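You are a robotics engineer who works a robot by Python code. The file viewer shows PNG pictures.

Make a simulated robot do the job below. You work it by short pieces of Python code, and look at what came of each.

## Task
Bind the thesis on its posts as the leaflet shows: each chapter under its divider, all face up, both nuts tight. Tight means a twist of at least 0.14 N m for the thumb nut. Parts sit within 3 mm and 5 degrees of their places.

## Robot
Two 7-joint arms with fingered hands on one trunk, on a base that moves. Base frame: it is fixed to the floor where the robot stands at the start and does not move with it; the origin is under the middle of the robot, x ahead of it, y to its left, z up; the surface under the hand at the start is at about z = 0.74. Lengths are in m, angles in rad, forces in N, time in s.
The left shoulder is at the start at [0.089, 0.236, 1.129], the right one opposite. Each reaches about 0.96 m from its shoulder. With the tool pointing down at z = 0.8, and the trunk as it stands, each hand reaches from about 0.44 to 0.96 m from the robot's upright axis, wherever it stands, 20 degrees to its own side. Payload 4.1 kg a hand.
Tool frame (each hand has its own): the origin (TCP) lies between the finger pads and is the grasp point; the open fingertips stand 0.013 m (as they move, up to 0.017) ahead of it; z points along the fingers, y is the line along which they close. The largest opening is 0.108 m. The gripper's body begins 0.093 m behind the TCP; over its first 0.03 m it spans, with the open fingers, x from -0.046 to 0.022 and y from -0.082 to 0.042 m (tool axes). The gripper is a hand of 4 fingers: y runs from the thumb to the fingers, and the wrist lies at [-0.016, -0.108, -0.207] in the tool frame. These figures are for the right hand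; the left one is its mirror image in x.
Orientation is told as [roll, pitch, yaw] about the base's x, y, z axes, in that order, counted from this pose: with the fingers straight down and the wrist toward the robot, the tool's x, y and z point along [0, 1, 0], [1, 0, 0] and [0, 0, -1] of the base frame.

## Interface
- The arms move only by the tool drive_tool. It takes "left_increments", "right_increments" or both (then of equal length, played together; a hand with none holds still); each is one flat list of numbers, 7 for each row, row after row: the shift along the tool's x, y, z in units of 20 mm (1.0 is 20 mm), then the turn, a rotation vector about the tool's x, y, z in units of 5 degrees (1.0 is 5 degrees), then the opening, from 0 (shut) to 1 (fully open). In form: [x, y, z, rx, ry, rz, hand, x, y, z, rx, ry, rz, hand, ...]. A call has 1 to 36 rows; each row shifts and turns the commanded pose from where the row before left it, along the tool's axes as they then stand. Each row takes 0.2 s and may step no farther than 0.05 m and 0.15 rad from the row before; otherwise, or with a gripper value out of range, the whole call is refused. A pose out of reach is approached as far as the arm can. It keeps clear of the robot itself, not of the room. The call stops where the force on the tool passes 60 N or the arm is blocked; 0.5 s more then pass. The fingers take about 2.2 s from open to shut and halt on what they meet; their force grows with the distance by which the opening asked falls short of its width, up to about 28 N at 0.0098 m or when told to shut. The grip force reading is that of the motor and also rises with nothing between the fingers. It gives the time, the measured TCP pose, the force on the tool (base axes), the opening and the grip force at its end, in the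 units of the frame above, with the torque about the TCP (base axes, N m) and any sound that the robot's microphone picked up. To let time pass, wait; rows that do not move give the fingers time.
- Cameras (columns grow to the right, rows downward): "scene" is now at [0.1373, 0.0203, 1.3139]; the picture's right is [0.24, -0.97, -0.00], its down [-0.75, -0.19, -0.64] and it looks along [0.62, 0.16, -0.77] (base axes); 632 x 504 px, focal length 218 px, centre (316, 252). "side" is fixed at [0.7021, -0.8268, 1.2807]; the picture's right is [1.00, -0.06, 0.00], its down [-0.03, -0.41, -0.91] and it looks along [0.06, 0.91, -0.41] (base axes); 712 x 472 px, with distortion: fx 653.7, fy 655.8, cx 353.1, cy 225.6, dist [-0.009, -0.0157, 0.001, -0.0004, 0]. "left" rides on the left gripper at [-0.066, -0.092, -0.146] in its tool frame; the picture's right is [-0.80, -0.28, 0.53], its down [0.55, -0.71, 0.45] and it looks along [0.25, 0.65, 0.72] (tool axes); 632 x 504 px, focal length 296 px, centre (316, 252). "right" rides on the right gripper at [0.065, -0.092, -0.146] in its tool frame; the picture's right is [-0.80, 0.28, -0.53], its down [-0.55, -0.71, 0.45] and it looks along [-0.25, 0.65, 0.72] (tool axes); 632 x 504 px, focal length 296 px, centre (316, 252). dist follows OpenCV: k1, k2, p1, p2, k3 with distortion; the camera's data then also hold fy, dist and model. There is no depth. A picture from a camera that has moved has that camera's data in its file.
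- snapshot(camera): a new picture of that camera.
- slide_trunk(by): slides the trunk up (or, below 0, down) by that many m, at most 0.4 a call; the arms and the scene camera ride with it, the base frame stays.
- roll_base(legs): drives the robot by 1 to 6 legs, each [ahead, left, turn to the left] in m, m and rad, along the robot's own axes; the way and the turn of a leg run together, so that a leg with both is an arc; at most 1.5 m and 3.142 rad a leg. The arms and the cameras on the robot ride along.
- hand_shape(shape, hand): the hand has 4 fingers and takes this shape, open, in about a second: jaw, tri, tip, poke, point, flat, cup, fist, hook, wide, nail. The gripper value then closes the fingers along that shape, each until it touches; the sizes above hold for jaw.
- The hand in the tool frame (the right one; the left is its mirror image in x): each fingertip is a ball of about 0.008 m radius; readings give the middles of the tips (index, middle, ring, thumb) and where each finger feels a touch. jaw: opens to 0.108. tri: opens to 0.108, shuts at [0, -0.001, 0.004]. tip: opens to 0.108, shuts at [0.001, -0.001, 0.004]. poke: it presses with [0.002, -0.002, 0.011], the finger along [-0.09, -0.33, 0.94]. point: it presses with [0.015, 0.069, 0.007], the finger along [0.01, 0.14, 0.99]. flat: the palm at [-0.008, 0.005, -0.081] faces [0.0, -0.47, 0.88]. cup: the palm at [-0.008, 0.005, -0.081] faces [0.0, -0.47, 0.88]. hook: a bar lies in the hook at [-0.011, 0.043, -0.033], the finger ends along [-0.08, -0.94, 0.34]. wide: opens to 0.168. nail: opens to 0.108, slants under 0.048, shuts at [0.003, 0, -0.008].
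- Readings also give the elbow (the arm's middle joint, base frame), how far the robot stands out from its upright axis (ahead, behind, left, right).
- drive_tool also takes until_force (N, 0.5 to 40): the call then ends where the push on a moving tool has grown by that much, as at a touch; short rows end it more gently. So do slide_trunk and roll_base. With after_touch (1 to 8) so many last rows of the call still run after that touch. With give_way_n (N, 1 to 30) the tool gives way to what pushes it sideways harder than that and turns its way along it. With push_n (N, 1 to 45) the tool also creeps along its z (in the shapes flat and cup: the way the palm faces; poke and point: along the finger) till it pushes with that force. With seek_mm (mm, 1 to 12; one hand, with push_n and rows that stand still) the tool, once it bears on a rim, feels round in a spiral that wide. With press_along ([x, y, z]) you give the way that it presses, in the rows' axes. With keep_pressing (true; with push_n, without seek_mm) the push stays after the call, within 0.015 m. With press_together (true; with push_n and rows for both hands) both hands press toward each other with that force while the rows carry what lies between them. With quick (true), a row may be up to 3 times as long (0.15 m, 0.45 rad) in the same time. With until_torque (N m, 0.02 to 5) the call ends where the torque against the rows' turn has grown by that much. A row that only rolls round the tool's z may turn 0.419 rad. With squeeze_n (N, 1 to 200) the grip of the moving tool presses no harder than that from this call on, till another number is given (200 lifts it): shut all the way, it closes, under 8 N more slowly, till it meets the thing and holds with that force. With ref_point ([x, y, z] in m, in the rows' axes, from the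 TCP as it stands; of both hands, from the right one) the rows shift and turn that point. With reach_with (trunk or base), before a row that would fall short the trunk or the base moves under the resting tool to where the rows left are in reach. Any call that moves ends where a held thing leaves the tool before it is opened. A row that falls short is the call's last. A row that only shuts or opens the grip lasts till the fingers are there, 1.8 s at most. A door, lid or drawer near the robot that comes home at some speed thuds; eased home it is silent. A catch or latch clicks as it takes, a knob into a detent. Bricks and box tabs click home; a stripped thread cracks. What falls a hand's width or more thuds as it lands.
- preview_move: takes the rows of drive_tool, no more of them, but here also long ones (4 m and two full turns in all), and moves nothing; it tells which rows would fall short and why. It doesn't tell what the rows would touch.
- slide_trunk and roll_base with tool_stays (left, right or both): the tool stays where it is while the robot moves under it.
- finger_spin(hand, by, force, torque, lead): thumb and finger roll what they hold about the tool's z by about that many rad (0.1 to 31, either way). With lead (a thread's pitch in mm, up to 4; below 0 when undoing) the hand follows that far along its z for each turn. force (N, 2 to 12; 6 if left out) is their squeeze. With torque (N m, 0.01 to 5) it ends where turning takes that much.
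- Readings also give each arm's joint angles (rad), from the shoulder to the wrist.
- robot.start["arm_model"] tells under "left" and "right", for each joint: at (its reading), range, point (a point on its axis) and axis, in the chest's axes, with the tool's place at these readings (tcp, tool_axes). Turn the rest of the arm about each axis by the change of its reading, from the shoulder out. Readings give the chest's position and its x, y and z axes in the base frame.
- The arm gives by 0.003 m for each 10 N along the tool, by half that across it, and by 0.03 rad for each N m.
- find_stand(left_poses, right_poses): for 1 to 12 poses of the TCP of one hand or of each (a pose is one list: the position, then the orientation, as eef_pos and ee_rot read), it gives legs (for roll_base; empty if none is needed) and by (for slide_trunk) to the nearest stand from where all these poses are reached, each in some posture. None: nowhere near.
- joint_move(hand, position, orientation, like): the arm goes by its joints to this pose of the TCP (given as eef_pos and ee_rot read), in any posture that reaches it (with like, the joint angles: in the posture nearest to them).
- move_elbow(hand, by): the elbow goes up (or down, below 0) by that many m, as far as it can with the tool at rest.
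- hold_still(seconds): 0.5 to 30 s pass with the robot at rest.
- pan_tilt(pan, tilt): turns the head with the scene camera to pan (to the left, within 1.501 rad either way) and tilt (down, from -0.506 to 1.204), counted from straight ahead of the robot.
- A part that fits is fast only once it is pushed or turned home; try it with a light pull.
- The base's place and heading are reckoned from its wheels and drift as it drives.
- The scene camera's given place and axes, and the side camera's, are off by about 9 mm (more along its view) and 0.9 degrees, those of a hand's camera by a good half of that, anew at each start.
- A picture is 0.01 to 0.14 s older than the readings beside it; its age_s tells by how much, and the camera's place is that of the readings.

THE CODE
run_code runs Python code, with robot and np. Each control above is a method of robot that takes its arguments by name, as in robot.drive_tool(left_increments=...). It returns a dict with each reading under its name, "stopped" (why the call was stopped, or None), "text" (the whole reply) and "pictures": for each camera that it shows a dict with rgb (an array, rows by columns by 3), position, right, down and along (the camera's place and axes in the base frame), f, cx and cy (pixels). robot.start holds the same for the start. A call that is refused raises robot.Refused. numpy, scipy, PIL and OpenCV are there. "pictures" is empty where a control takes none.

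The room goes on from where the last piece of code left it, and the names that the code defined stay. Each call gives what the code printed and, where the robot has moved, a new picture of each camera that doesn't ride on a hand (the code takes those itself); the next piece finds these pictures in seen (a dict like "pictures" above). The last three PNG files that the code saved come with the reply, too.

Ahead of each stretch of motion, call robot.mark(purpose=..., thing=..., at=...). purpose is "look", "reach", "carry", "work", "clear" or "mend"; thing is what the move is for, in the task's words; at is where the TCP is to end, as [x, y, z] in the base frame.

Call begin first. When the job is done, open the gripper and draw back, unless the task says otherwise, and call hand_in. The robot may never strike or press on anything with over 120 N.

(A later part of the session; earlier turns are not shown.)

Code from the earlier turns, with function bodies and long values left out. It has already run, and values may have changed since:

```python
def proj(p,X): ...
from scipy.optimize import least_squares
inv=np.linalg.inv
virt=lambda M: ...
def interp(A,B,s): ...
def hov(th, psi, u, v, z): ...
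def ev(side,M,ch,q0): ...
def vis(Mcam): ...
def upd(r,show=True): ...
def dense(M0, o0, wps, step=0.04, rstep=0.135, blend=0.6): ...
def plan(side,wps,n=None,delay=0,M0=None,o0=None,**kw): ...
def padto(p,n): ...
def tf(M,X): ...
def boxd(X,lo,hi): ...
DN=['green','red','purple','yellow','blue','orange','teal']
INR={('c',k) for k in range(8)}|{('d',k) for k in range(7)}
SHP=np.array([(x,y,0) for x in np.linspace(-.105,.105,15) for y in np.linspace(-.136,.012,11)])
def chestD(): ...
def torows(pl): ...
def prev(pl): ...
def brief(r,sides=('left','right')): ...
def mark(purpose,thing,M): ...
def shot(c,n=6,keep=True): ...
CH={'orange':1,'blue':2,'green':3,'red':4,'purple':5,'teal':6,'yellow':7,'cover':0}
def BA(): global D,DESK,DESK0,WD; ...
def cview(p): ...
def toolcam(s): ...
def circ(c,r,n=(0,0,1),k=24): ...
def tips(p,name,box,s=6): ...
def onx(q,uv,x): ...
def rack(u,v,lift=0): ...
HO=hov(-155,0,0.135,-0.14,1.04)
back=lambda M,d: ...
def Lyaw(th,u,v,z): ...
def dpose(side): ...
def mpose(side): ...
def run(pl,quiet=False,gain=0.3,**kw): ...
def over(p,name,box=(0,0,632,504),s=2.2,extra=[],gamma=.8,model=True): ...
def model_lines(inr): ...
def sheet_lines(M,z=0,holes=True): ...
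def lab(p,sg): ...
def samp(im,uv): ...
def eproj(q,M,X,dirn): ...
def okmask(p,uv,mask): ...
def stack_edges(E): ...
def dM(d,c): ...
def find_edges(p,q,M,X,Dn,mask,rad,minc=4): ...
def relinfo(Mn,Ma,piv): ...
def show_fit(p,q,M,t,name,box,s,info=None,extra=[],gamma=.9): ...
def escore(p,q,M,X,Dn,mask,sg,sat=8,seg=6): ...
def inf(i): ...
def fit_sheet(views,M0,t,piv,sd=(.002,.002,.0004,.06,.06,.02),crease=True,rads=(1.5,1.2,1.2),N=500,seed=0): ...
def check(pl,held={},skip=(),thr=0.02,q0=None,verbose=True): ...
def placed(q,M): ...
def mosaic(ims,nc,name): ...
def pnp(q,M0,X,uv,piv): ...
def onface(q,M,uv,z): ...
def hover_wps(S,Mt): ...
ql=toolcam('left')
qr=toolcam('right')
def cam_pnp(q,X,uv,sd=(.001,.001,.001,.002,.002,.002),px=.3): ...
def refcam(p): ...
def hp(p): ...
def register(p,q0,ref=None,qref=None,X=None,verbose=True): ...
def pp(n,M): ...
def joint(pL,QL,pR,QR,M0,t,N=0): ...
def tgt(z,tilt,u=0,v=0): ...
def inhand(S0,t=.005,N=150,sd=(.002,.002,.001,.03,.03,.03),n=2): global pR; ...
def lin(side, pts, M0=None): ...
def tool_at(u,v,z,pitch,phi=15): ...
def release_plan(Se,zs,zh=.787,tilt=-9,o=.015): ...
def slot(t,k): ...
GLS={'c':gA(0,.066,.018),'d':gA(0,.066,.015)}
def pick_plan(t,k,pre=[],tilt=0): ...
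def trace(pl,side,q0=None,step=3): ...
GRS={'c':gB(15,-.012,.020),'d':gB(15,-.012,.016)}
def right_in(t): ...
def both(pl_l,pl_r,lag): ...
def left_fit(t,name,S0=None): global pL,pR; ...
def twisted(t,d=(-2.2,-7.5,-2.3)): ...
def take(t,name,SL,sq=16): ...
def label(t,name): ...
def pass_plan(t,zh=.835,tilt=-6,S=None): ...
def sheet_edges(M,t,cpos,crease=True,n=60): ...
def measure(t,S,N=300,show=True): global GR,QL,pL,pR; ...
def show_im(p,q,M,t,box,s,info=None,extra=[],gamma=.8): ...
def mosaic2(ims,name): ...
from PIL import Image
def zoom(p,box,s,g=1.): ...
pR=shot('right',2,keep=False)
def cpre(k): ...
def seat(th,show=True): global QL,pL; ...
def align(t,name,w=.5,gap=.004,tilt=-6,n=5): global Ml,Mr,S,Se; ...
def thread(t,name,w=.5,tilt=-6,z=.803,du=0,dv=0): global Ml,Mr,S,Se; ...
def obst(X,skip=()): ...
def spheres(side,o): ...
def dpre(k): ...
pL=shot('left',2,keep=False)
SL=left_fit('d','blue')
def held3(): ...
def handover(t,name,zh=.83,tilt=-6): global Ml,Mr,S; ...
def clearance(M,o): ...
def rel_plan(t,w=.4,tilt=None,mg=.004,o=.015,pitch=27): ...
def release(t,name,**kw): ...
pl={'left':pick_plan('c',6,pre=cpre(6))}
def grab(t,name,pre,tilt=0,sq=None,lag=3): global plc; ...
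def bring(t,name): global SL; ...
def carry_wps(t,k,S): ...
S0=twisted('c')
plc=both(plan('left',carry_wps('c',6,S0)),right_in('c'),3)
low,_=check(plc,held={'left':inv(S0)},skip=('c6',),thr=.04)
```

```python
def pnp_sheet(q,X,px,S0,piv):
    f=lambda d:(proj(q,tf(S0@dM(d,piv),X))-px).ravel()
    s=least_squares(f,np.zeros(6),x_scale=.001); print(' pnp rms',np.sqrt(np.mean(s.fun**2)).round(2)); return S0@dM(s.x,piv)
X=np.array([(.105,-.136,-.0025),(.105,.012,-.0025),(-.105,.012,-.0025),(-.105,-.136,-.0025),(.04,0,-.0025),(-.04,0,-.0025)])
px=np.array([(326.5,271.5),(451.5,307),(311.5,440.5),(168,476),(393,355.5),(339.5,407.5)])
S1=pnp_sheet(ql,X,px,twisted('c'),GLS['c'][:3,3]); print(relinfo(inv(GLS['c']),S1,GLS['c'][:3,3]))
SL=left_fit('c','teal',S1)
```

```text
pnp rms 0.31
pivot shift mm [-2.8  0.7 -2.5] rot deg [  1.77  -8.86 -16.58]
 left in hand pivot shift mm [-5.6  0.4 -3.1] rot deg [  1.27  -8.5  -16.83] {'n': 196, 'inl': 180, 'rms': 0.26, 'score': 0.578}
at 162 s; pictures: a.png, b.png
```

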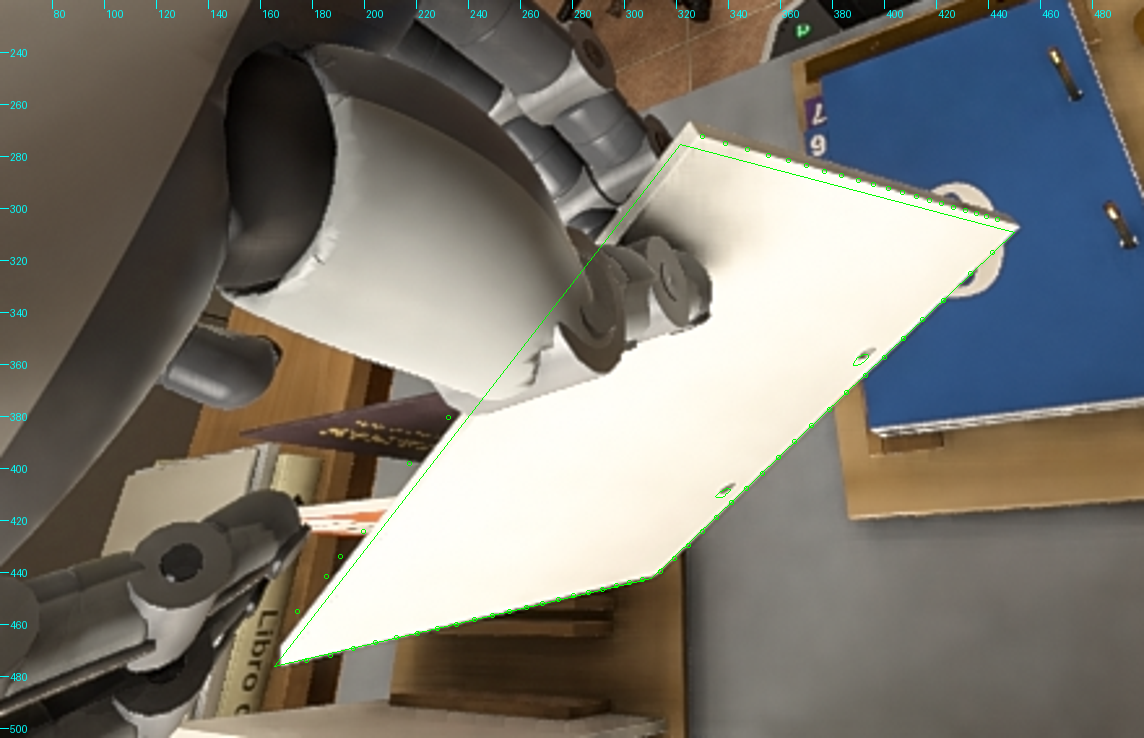

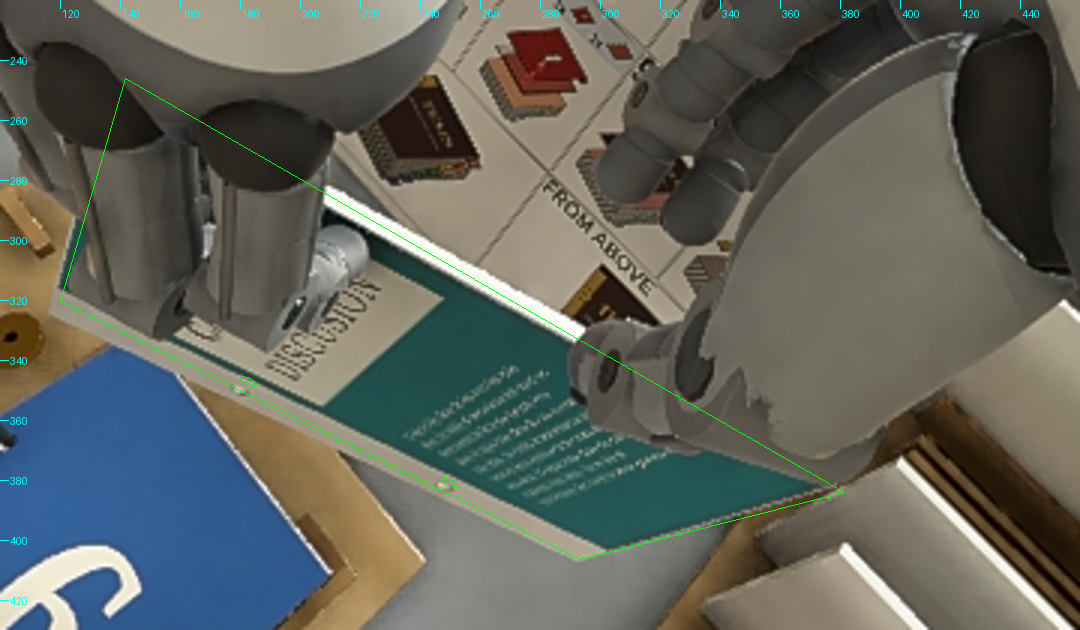

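```python
qRD=placed(qr,dpose('right')); L0=dpose('left')
Xr=np.array([(.04,0,.0025),(-.04,0,.0025),(.105,.012,.0025),(-.105,.012,.0025)]); pr=np.array([(180.3,349.5),(247.7,381.8),(116,324),(292,406.5)])
f=lambda d:np.r_[(proj(ql,tf(S1@dM(d,GLS['c'][:3,3]),X))-px).ravel(),.5*(proj(qRD,tf(L0@S1@dM(d,GLS['c'][:3,3]),Xr))-pr).ravel()]
s=least_squares(f,np.zeros(6),x_scale=.001); print(s.fun.round(1)); SL=S1@dM(s.x,GLS['c'][:3,3]); print(relinfo(inv(GLS['c']),SL,GLS['c'][:3,3]))
show_fit(pL,ql,SL,.005,'a.png',(60,220,500,504),2.6); show_fit(pR,qRD,L0@SL,.005,'b.png',(100,220,460,430),3)
Y=tf(L0@SL,SHP); print({k:round(v.min()*1000) for k,v in obst(Y).items() if v.min()<.06}, Y[:,2].min())
Gt=L0@SL@GRS['c']; pl={'right':plan('right',[(back(Gt,.03),.024,1.3),(Gt,.016,2.)])}; check(pl,held={'left':inv(SL)},thr=.05); prev(pl); print(Gt[:3,3],dpose('right')[:3,3])
```

```text
[ 0.4  0.2 -0.7 -0.7  0.2  0.5  0.1 -0.4 -0.5  0.1  0.   0.1 -0.1 -0.6  0.1 -0.2  0.3 -0.9 -0.1  0.1]
pivot shift mm [-3.   1.5 -1.9] rot deg [  1.74  -9.02 -16.47]
{} 0.8520807617209132
 rows 7 near: {'hands ': (38, 0), 'left sheet right': (8, 5)} [('right', 'margin 0.44 err 0.0000')]
 preview: ['every row is in reach']
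[ 0.1421 -0.1498  0.9991] [ 0.1457 -0.1623  1.0666]
at 162 s; pictures: scene, side, a.png, b.png
```

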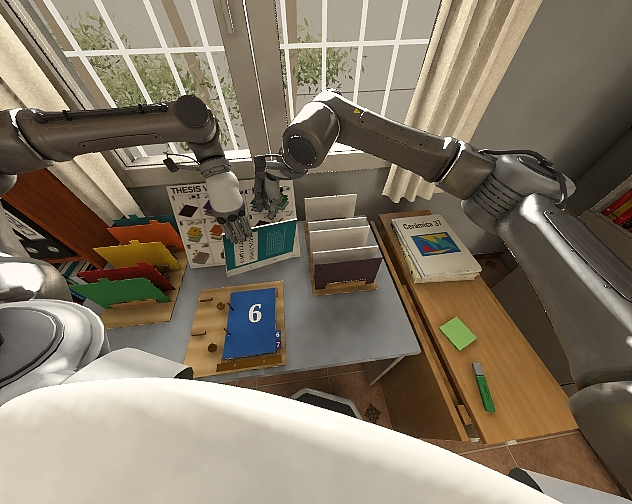

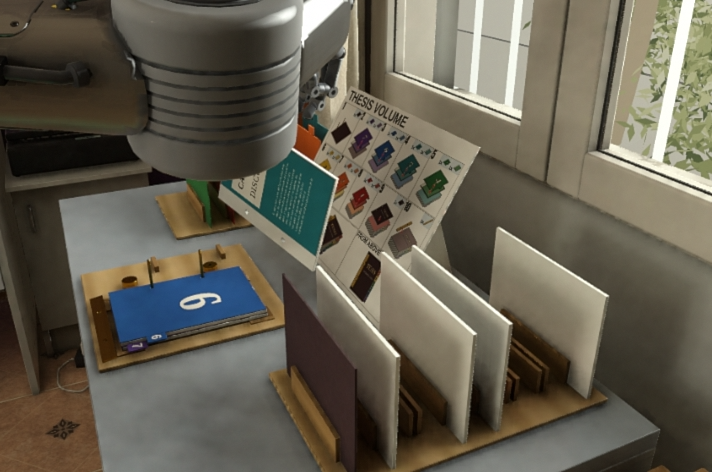

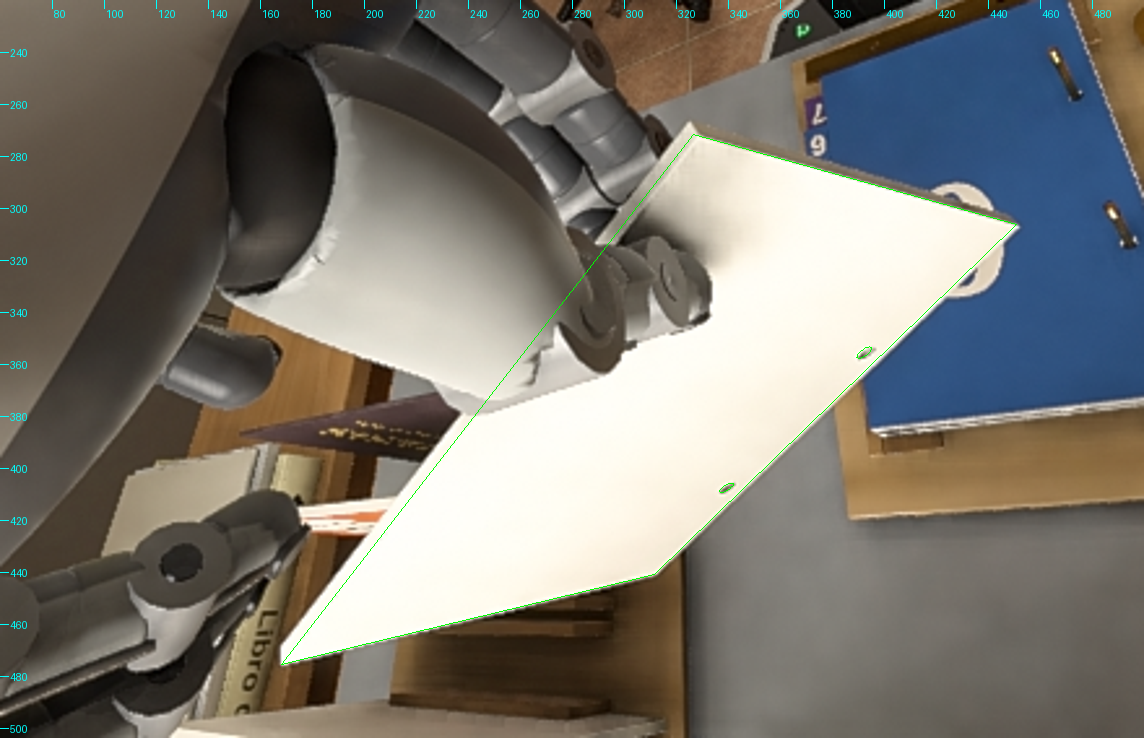

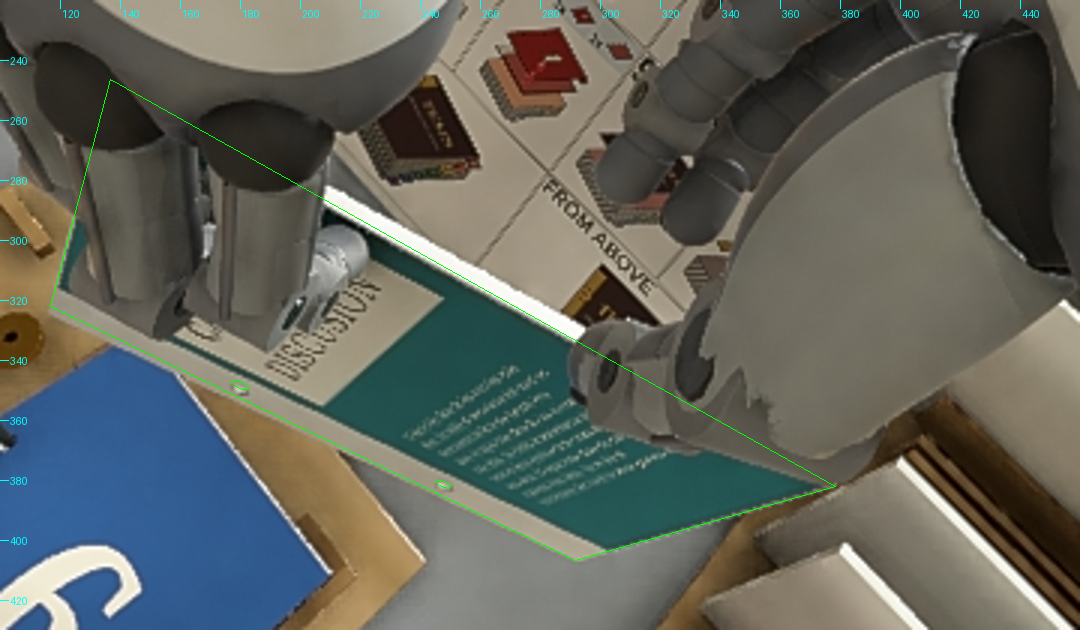

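```python
handover('c','teal',zh=.831,tilt=-7)
```

```text
right at [ 0.1421 -0.151   0.9992] err mm [-0.  -1.1  0.1] deg [0.05 0.17 0.07] F [ 2.2 -0.6 -0.1] open 0.0026 grip 15.8 q [ 1.26  0.27 -1.04  1.41 -1.77  0.98 -2.54]
 t 165.0 stopped: None ['left_touch: [[-0.0061, 0.003, 0.0042], [0.0066, 0.0002, 0.0031], [0.0257, -0.0043, -0.0028], [0.0007, -0.0047, 0.0029]]', 'right_touch: [[0.0097, 0.004, 0.0045], [-0.0108, 0.0034, 0.0024], -, [-0.0001, -0.0012, 0.0024]]']
 held True
 rows 26 near: {'right sheet left': (8, 4)} [('left', 'margin 0.39 err 0.0000'), ('right', 'margin 0.45 err 0.0000')]
   left at [0.149  0.0472 1.001 ] err mm [-1.   2.2  1. ] deg [0.1  0.07 0.07] F [ 0.1 -0.1 -0.6] open 0.0215 grip 0.1 q [ 1.04  1.79 -1.16  2.01  2.4  -1.17 -1.43]
   right at [-0.0121 -0.1148  0.8413] err mm [-0.   1.5  0.3] deg [-0.22 -0.18  0.47] F [0.7 0.2 0.6] open 0.003 grip 15.6 q [ 0.42  0.28 -1.01  1.74 -2.06  0.83 -0.73]
 t 171.7 stopped: None ['right_touch: [[0.0096, 0.002, 0.0047], [-0.0104, 0.0043, 0.0036], -, [0.001, -0.0026, 0.002]]']
 in hand pivot shift mm [0.4 2.7 1.4] rot deg [-12.71  -4.85  -1.  ] {'n': 420, 'inl': 349, 'rms': 0.36, 'score': 0.732}
 reg 16 [ 0.2 -0.4  1.1  0.6 -0.3 -0.3] 0.26
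 right holes mid mm [  6.02   0.33 824.94] rot deg [-8.71 -7.2  -2.47]
 left holes mid mm [  6.6    2.63 824.44] rot deg [-8.59 -6.79 -2.65]
  {'n': 421, 'inl': 302, 'rms': 0.46, 'score': 0.73}
at 172 s; pictures: scene, side, a.png
```

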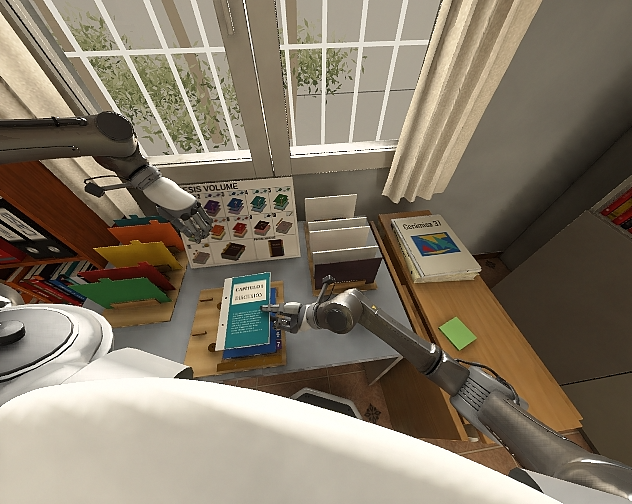

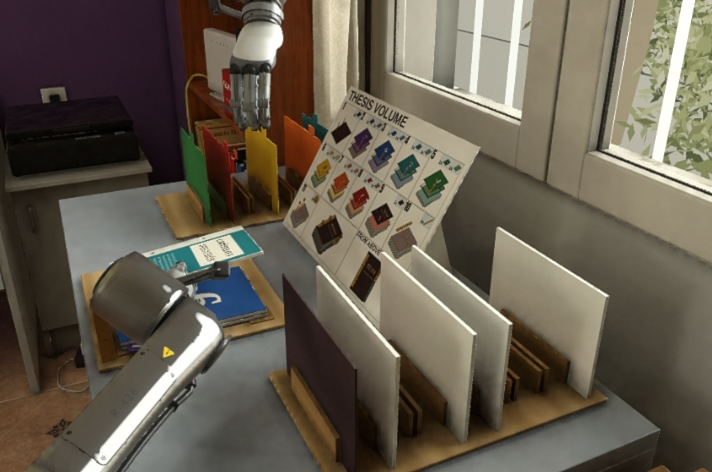

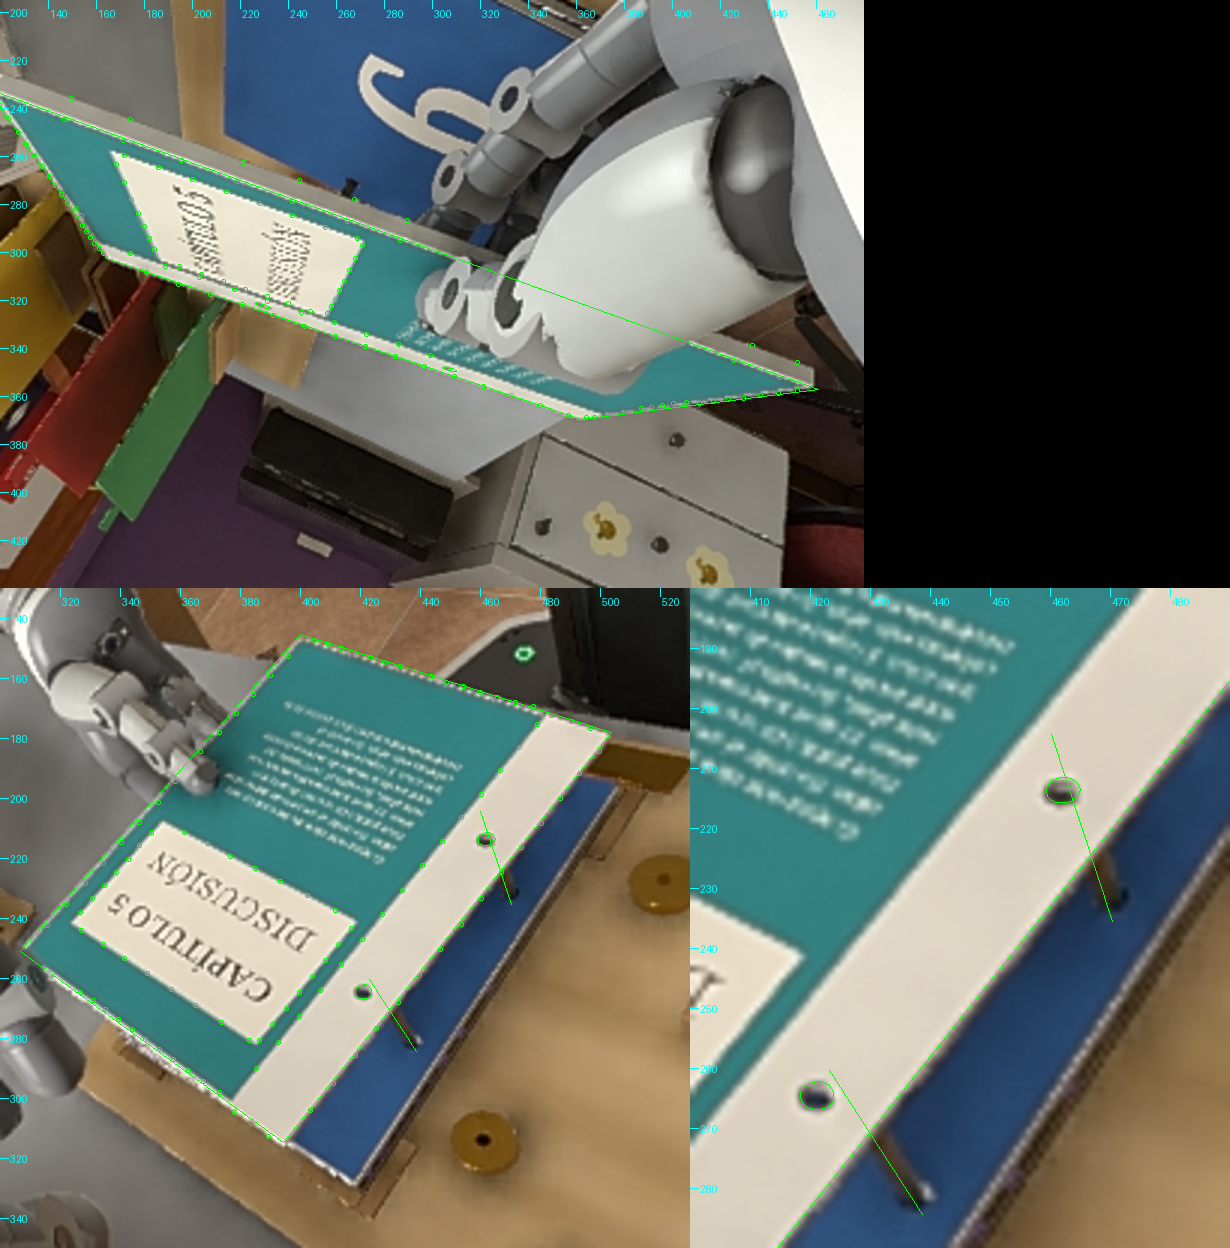

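```python
align('c','teal',w=.45,gap=.004,tilt=-7)
```

```text
right at [-0.0127 -0.1189  0.8354] err mm [-0.6 -0.4  0.3] deg [0.09 0.07 0.02] F [-0.2 -0.6 -0.4] open 0.0029 grip 15.8 q [ 0.44  0.28 -1.01  1.68 -1.92  0.88 -0.75]
 t 173.3 stopped: None ['right_touch: [[0.0096, 0.0023, 0.005], [-0.0106, 0.0048, 0.0032], -, [0.0021, -0.003, 0.0024]]']
 in hand pivot shift mm [0.5 2.7 1.3] rot deg [-12.92  -5.64  -1.9 ] {'n': 407, 'inl': 341, 'rms': 0.38, 'score': 0.754}
 reg 16 [ 1.5 -0.4  0.2 -0.   1.9 -0.8] 0.28
 right holes mid mm [  2.83  -1.37 822.  ] rot deg [-7.19 -0.74 -1.04]
 left holes mid mm [  2.35   1.04 820.74] rot deg [-7.31 -0.33 -0.84]
  {'n': 423, 'inl': 335, 'rms': 0.41, 'score': 0.717}
at 173 s; pictures: scene, side, a.png
```

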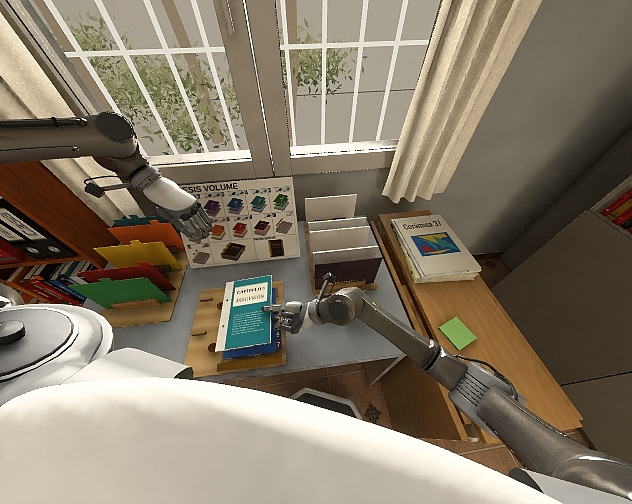

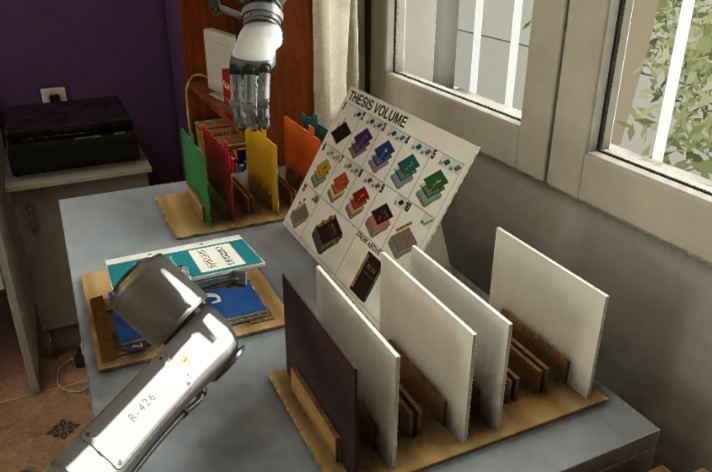

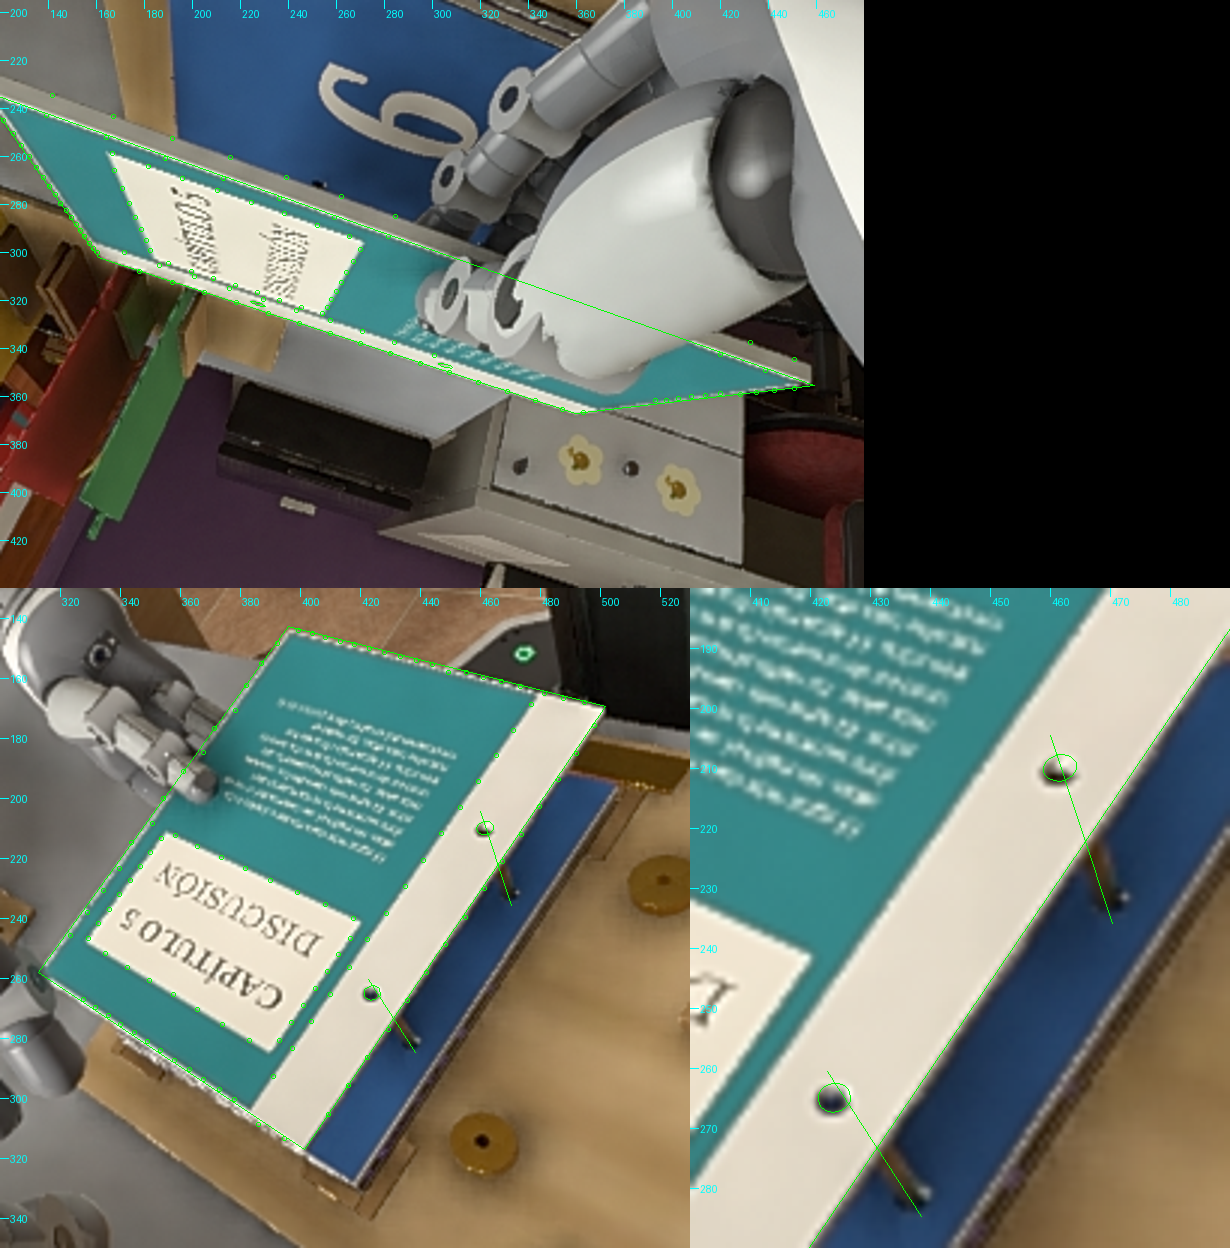

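```python
thread('c','teal',w=.35,z=.802,tilt=-7)
```

```text
right at [-0.0128 -0.1178  0.814 ] err mm [-0.1  1.2 -1.5] deg [ 0.3   0.22 -0.27] F [ 0.1 -0.   0.1] open 0.0029 grip 16.0 q [ 0.42  0.27 -1.02  1.62 -1.87  0.86 -0.83]
 t 175.5 stopped: None ['right_touch: [[0.0102, 0.0016, 0.0047], [-0.0103, 0.0048, 0.0022], -, [0.0021, -0.0037, 0.0015]]']
 in hand pivot shift mm [ 0.8  5.8 -0.5] rot deg [-13.19  -5.68  -1.68] {'n': 397, 'inl': 378, 'rms': 0.25, 'score': 0.748}
 reg 16 [ 1.5 -0.3  0.3  0.3  2.3 -0.5] 0.26
 right holes mid mm [  0.07   1.84 800.16] rot deg [-7.15 -0.34  0.07]
 left holes mid mm [ -0.23   1.05 800.29] rot deg [-7.1   0.07 -0.24]
  {'n': 435, 'inl': 358, 'rms': 0.42, 'score': 0.731}
at 176 s; pictures: scene, side, a.png
```

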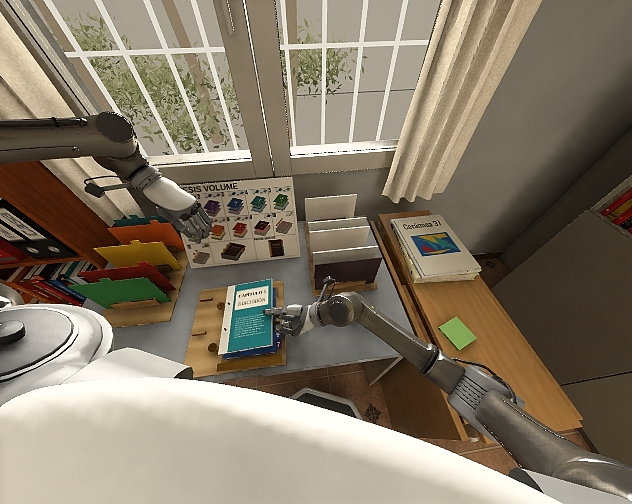

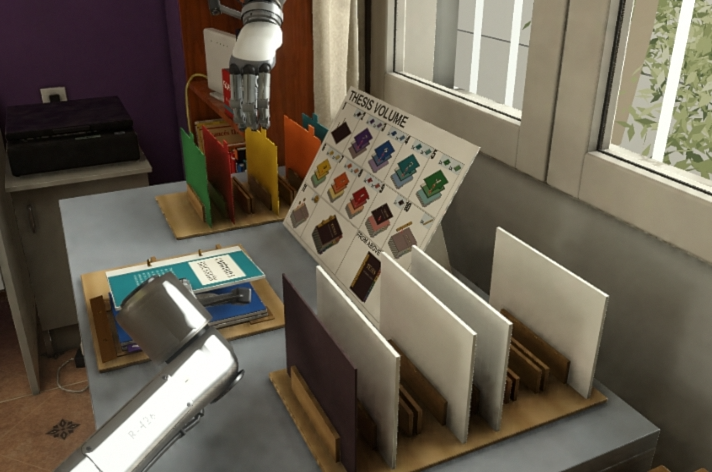

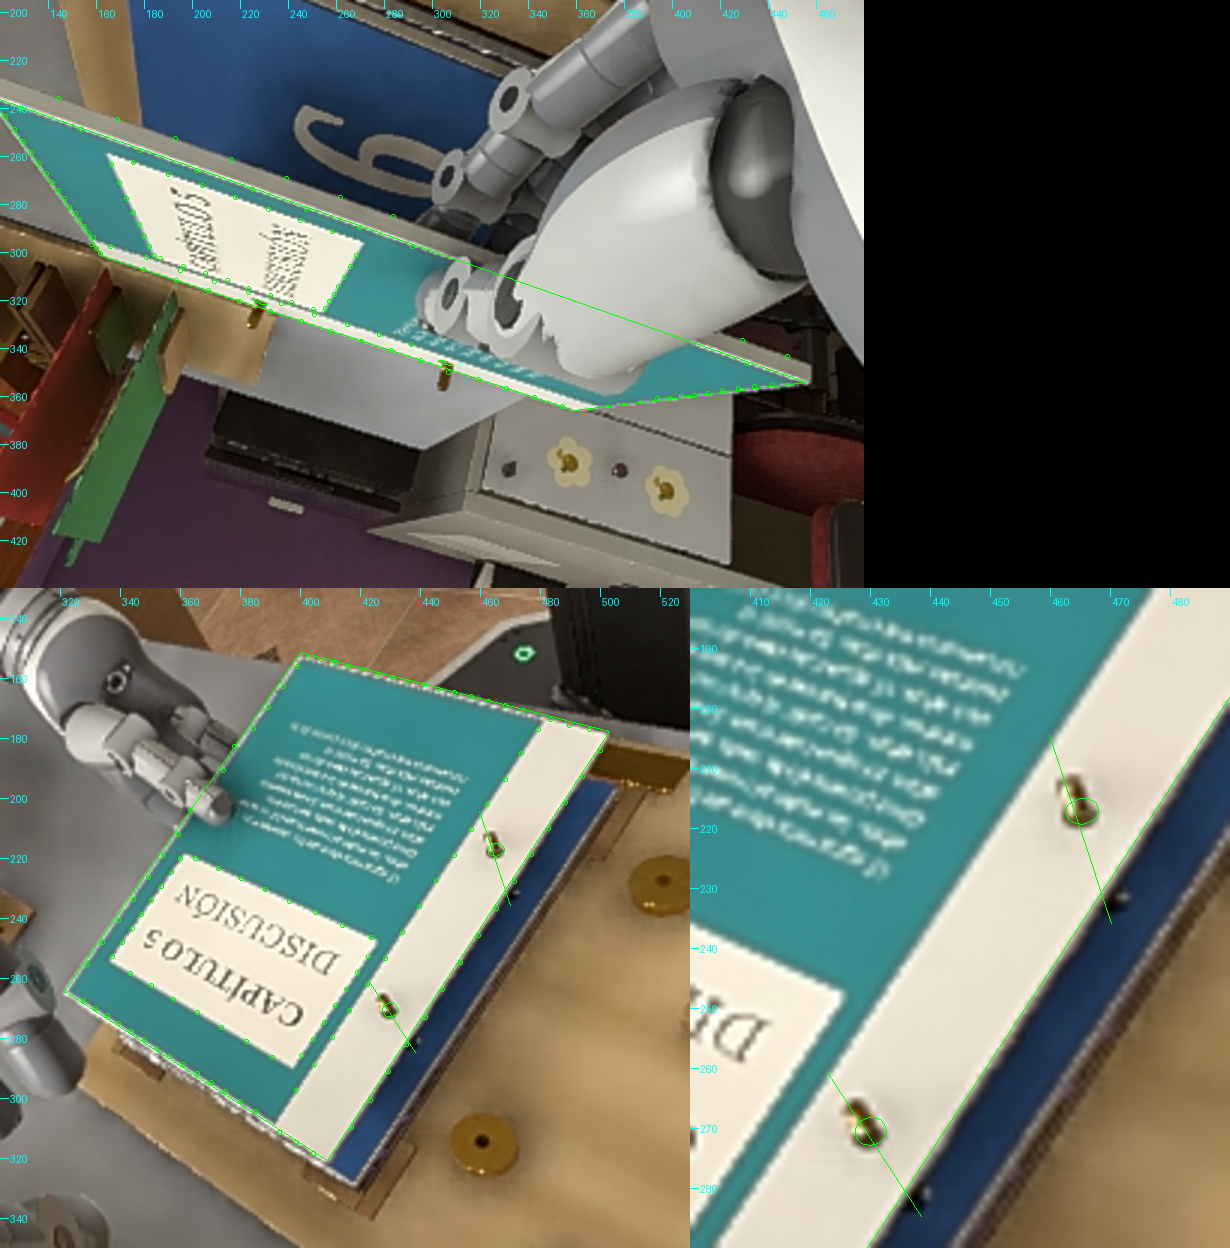

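```python
release('c','teal',w=.5)
pl={'left':pick_plan('d',6,pre=dpre(6))}; check(pl,thr=.05); prev(pl)
```

```text
zh 0.7921 A [-0.0124 -0.12    0.8092] B [-0.0124 -0.121   0.7976] rows 14 [8, 6, 4, 6, 9, 10, 10, 9, 8, 9, 10, 15, 34, 51]
   right at [-0.0224 -0.181   0.8314] err mm [-0.   0.  -0.6] deg [ 0.16 -0.03  0.12] F [-0.8  0.5  0.7] open 0.0224 grip 0.1 q [ 0.67  0.36 -1.05  1.9  -2.2   1.31 -0.33]
 t 180.2 stopped: None []
 reg 16 [ 1.3 -0.3 -0.4  0.6  2.3 -0.5] 0.38
 seat holes mid mm [ -0.22   0.35 767.6 ] rot deg [ 0.11  0.51 -0.26]
  {'n': 442, 'inl': 351, 'rms': 0.39, 'score': 0.729}
{'z': 0.7696000000000001, 'n': 5}
 rows 22 near: {'left leaflet': (23, 13), 'left d5': (5, 20), 'left d6': (-3, 21)} [('left', 'margin 0.43 err 0.0000')]
 preview: ['every row is in reach']
at 180 s; pictures: scene, side, a.png
```

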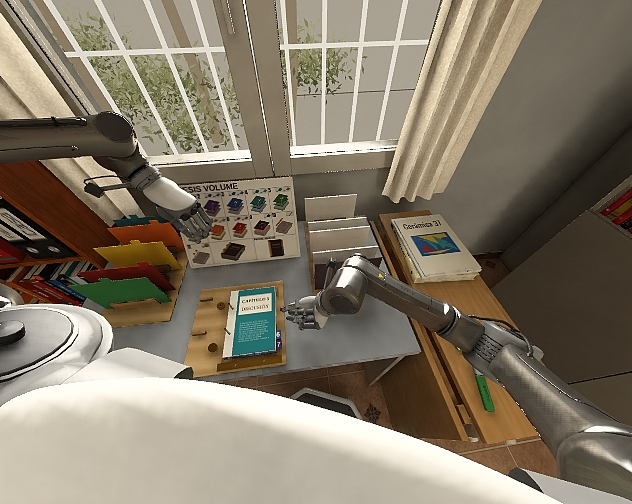

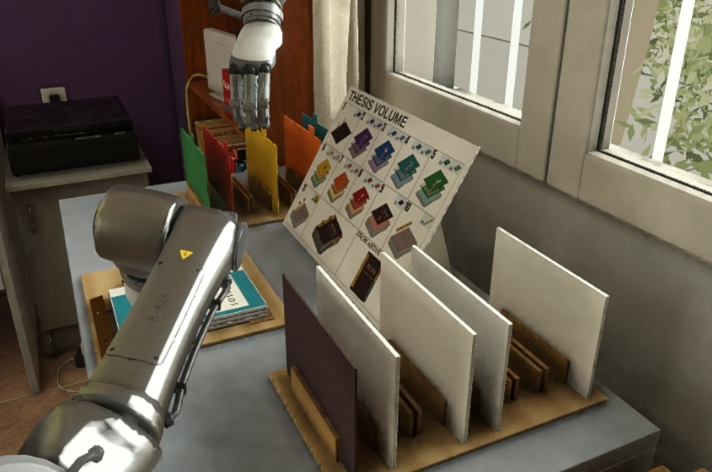

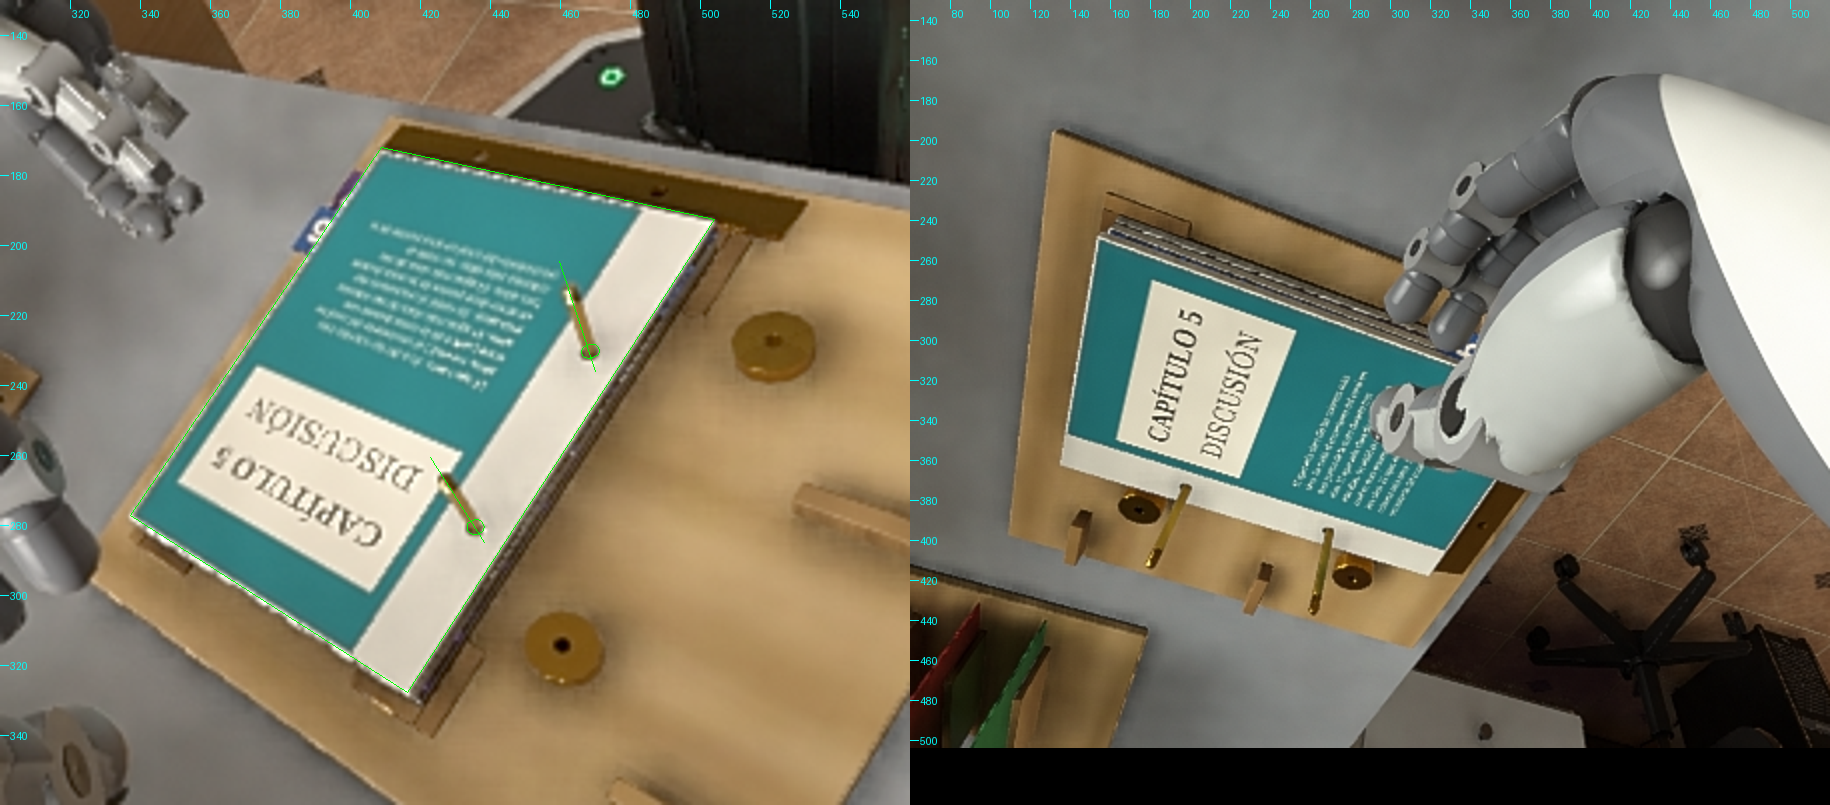

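```python
grab('d','teal',[(Lyaw(-55,.22,.19,.99),.016)],tilt=5)
```

```text
rows 22 near: {'left d5': (10, 20), 'left d6': (-3, 21)} [('left', 'margin 0.41 err 0.0000')]
 preview: ['every row is in reach']
   left at [0.3839 0.2533 0.8804] err mm [-0.3 -0.4 -0.9] deg [ 0.17 -0.24 -0.2 ] F [ 0.3  0.7 -0.3] open 0.0001 grip 16.2 q [ 0.82  1.6  -1.37  1.48  1.33 -0.51  0.71]
 t 186.5 stopped: None ['left_touch: [[-0.0085, 0.0008, 0.0036], [0.0096, -0.0001, 0.0036], [0.0283, -0.0001, 0.0005], [-0.0011, -0.002, 0.0019]]']
 rows 33 near: {'left d5': (14, 0), 'left sheet desk': (8, 0), 'left sheet leaflet': (20, 7), 'left sheet rackD': (-30, 0), 'left sheet d5': (7, 0), 'left sheet right': (19, 30)} [('left', 'margin 0.37 err 0.0000'), ('right', 'margin 0.46 err 0.0000')]
 preview: ['every row is in reach']
at 187 s; pictures: scene, side, a.png
```

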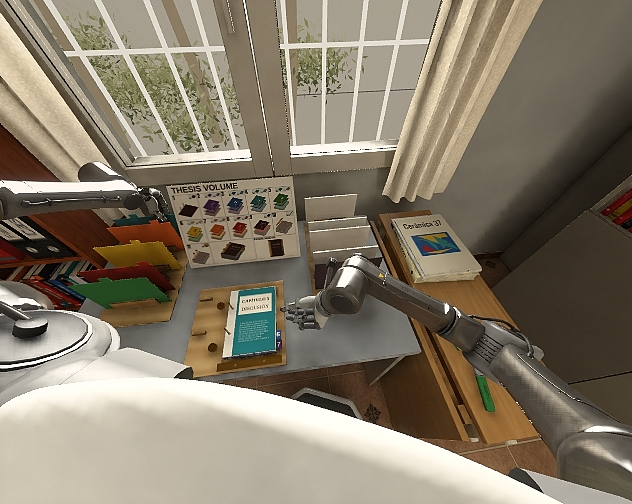

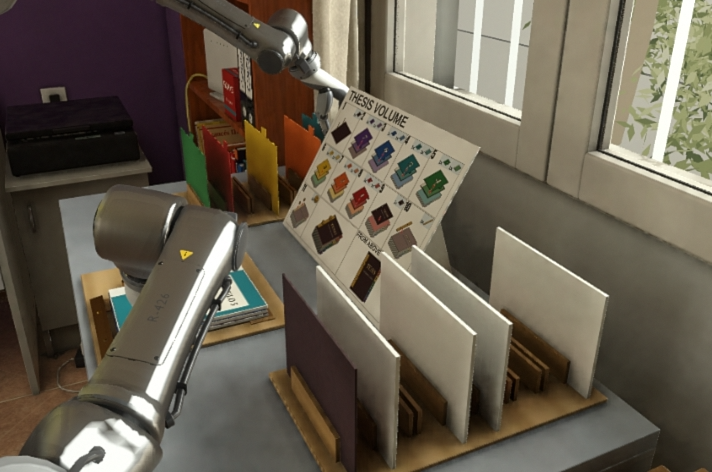

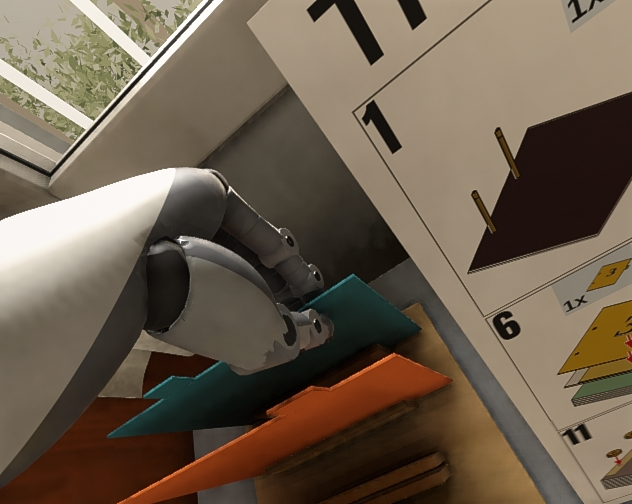

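```python
BK={'v':.057}
def right_in(t):
    A=dpose('right'); B=back(HO@GRS[t],BK['v'] if t=='d' else .048)
    m1=interp(A,B,.3); m1[:3,3]=[-.03,-.22,.93]
    m2=interp(A,B,.85); m2[:3,3]=B[:3,3]+[-.075,-.075,.015]
    return plan('right',[(m1,.024),(m2,.028),(B,.028)])
S0=twisted('d'); plc=both(plan('left',carry_wps('d',6,S0)),right_in('d'),3); low,_=check(plc,held={'left':inv(S0)},skip=('d6',),thr=.04)
if 'every row is in reach' in prev(plc): bring('d','teal')
```

```text
rows 33 near: {'left d5': (14, 0), 'left sheet desk': (8, 0), 'left sheet leaflet': (20, 7), 'left sheet rackD': (-30, 0), 'left sheet d5': (7, 0), 'left sheet d3': (40, 13), 'hands ': (36, 32), 'left sheet right': (28, 30)} [('left', 'margin 0.37 err 0.0000'), ('right', 'margin 0.46 err 0.0000')]
 preview: ['every row is in reach']
   left at [ 0.1074 -0.082   1.0257] err mm [ 0.3 -1.8  0.7] deg [-0.03  0.19  0.32] F [ 0.1 -0.7  0.3] open 0.0001 grip 15.4 q [ 1.33  1.46 -1.25  2.07  2.41 -1.45 -1.65]
   right at [ 0.1463 -0.1655  1.0787] err mm [ 0.  -1.3 -0.4] deg [ 0.15  0.26 -0.04] F [ 0.4  0.6 -1.2] open 0.0275 grip 0.1 q [ 1.49  0.32 -1.03  1.51 -1.87  1.14 -2.4 ]
 t 194.4 stopped: None ['left_touch: [[-0.0078, 0.0023, 0.0034], [0.0095, 0.0, 0.0033], [0.0269, -0.002, -0.001], [-0.0015, -0.0009, 0.0028]]']
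 left in hand pivot shift mm [-1.6 -0.  -0.2] rot deg [-3.56 -6.6  -2.53] {'n': 176, 'inl': 168, 'rms': 0.24, 'score': 0.728}
at 194 s; pictures: scene, side, a.png, b.png
```

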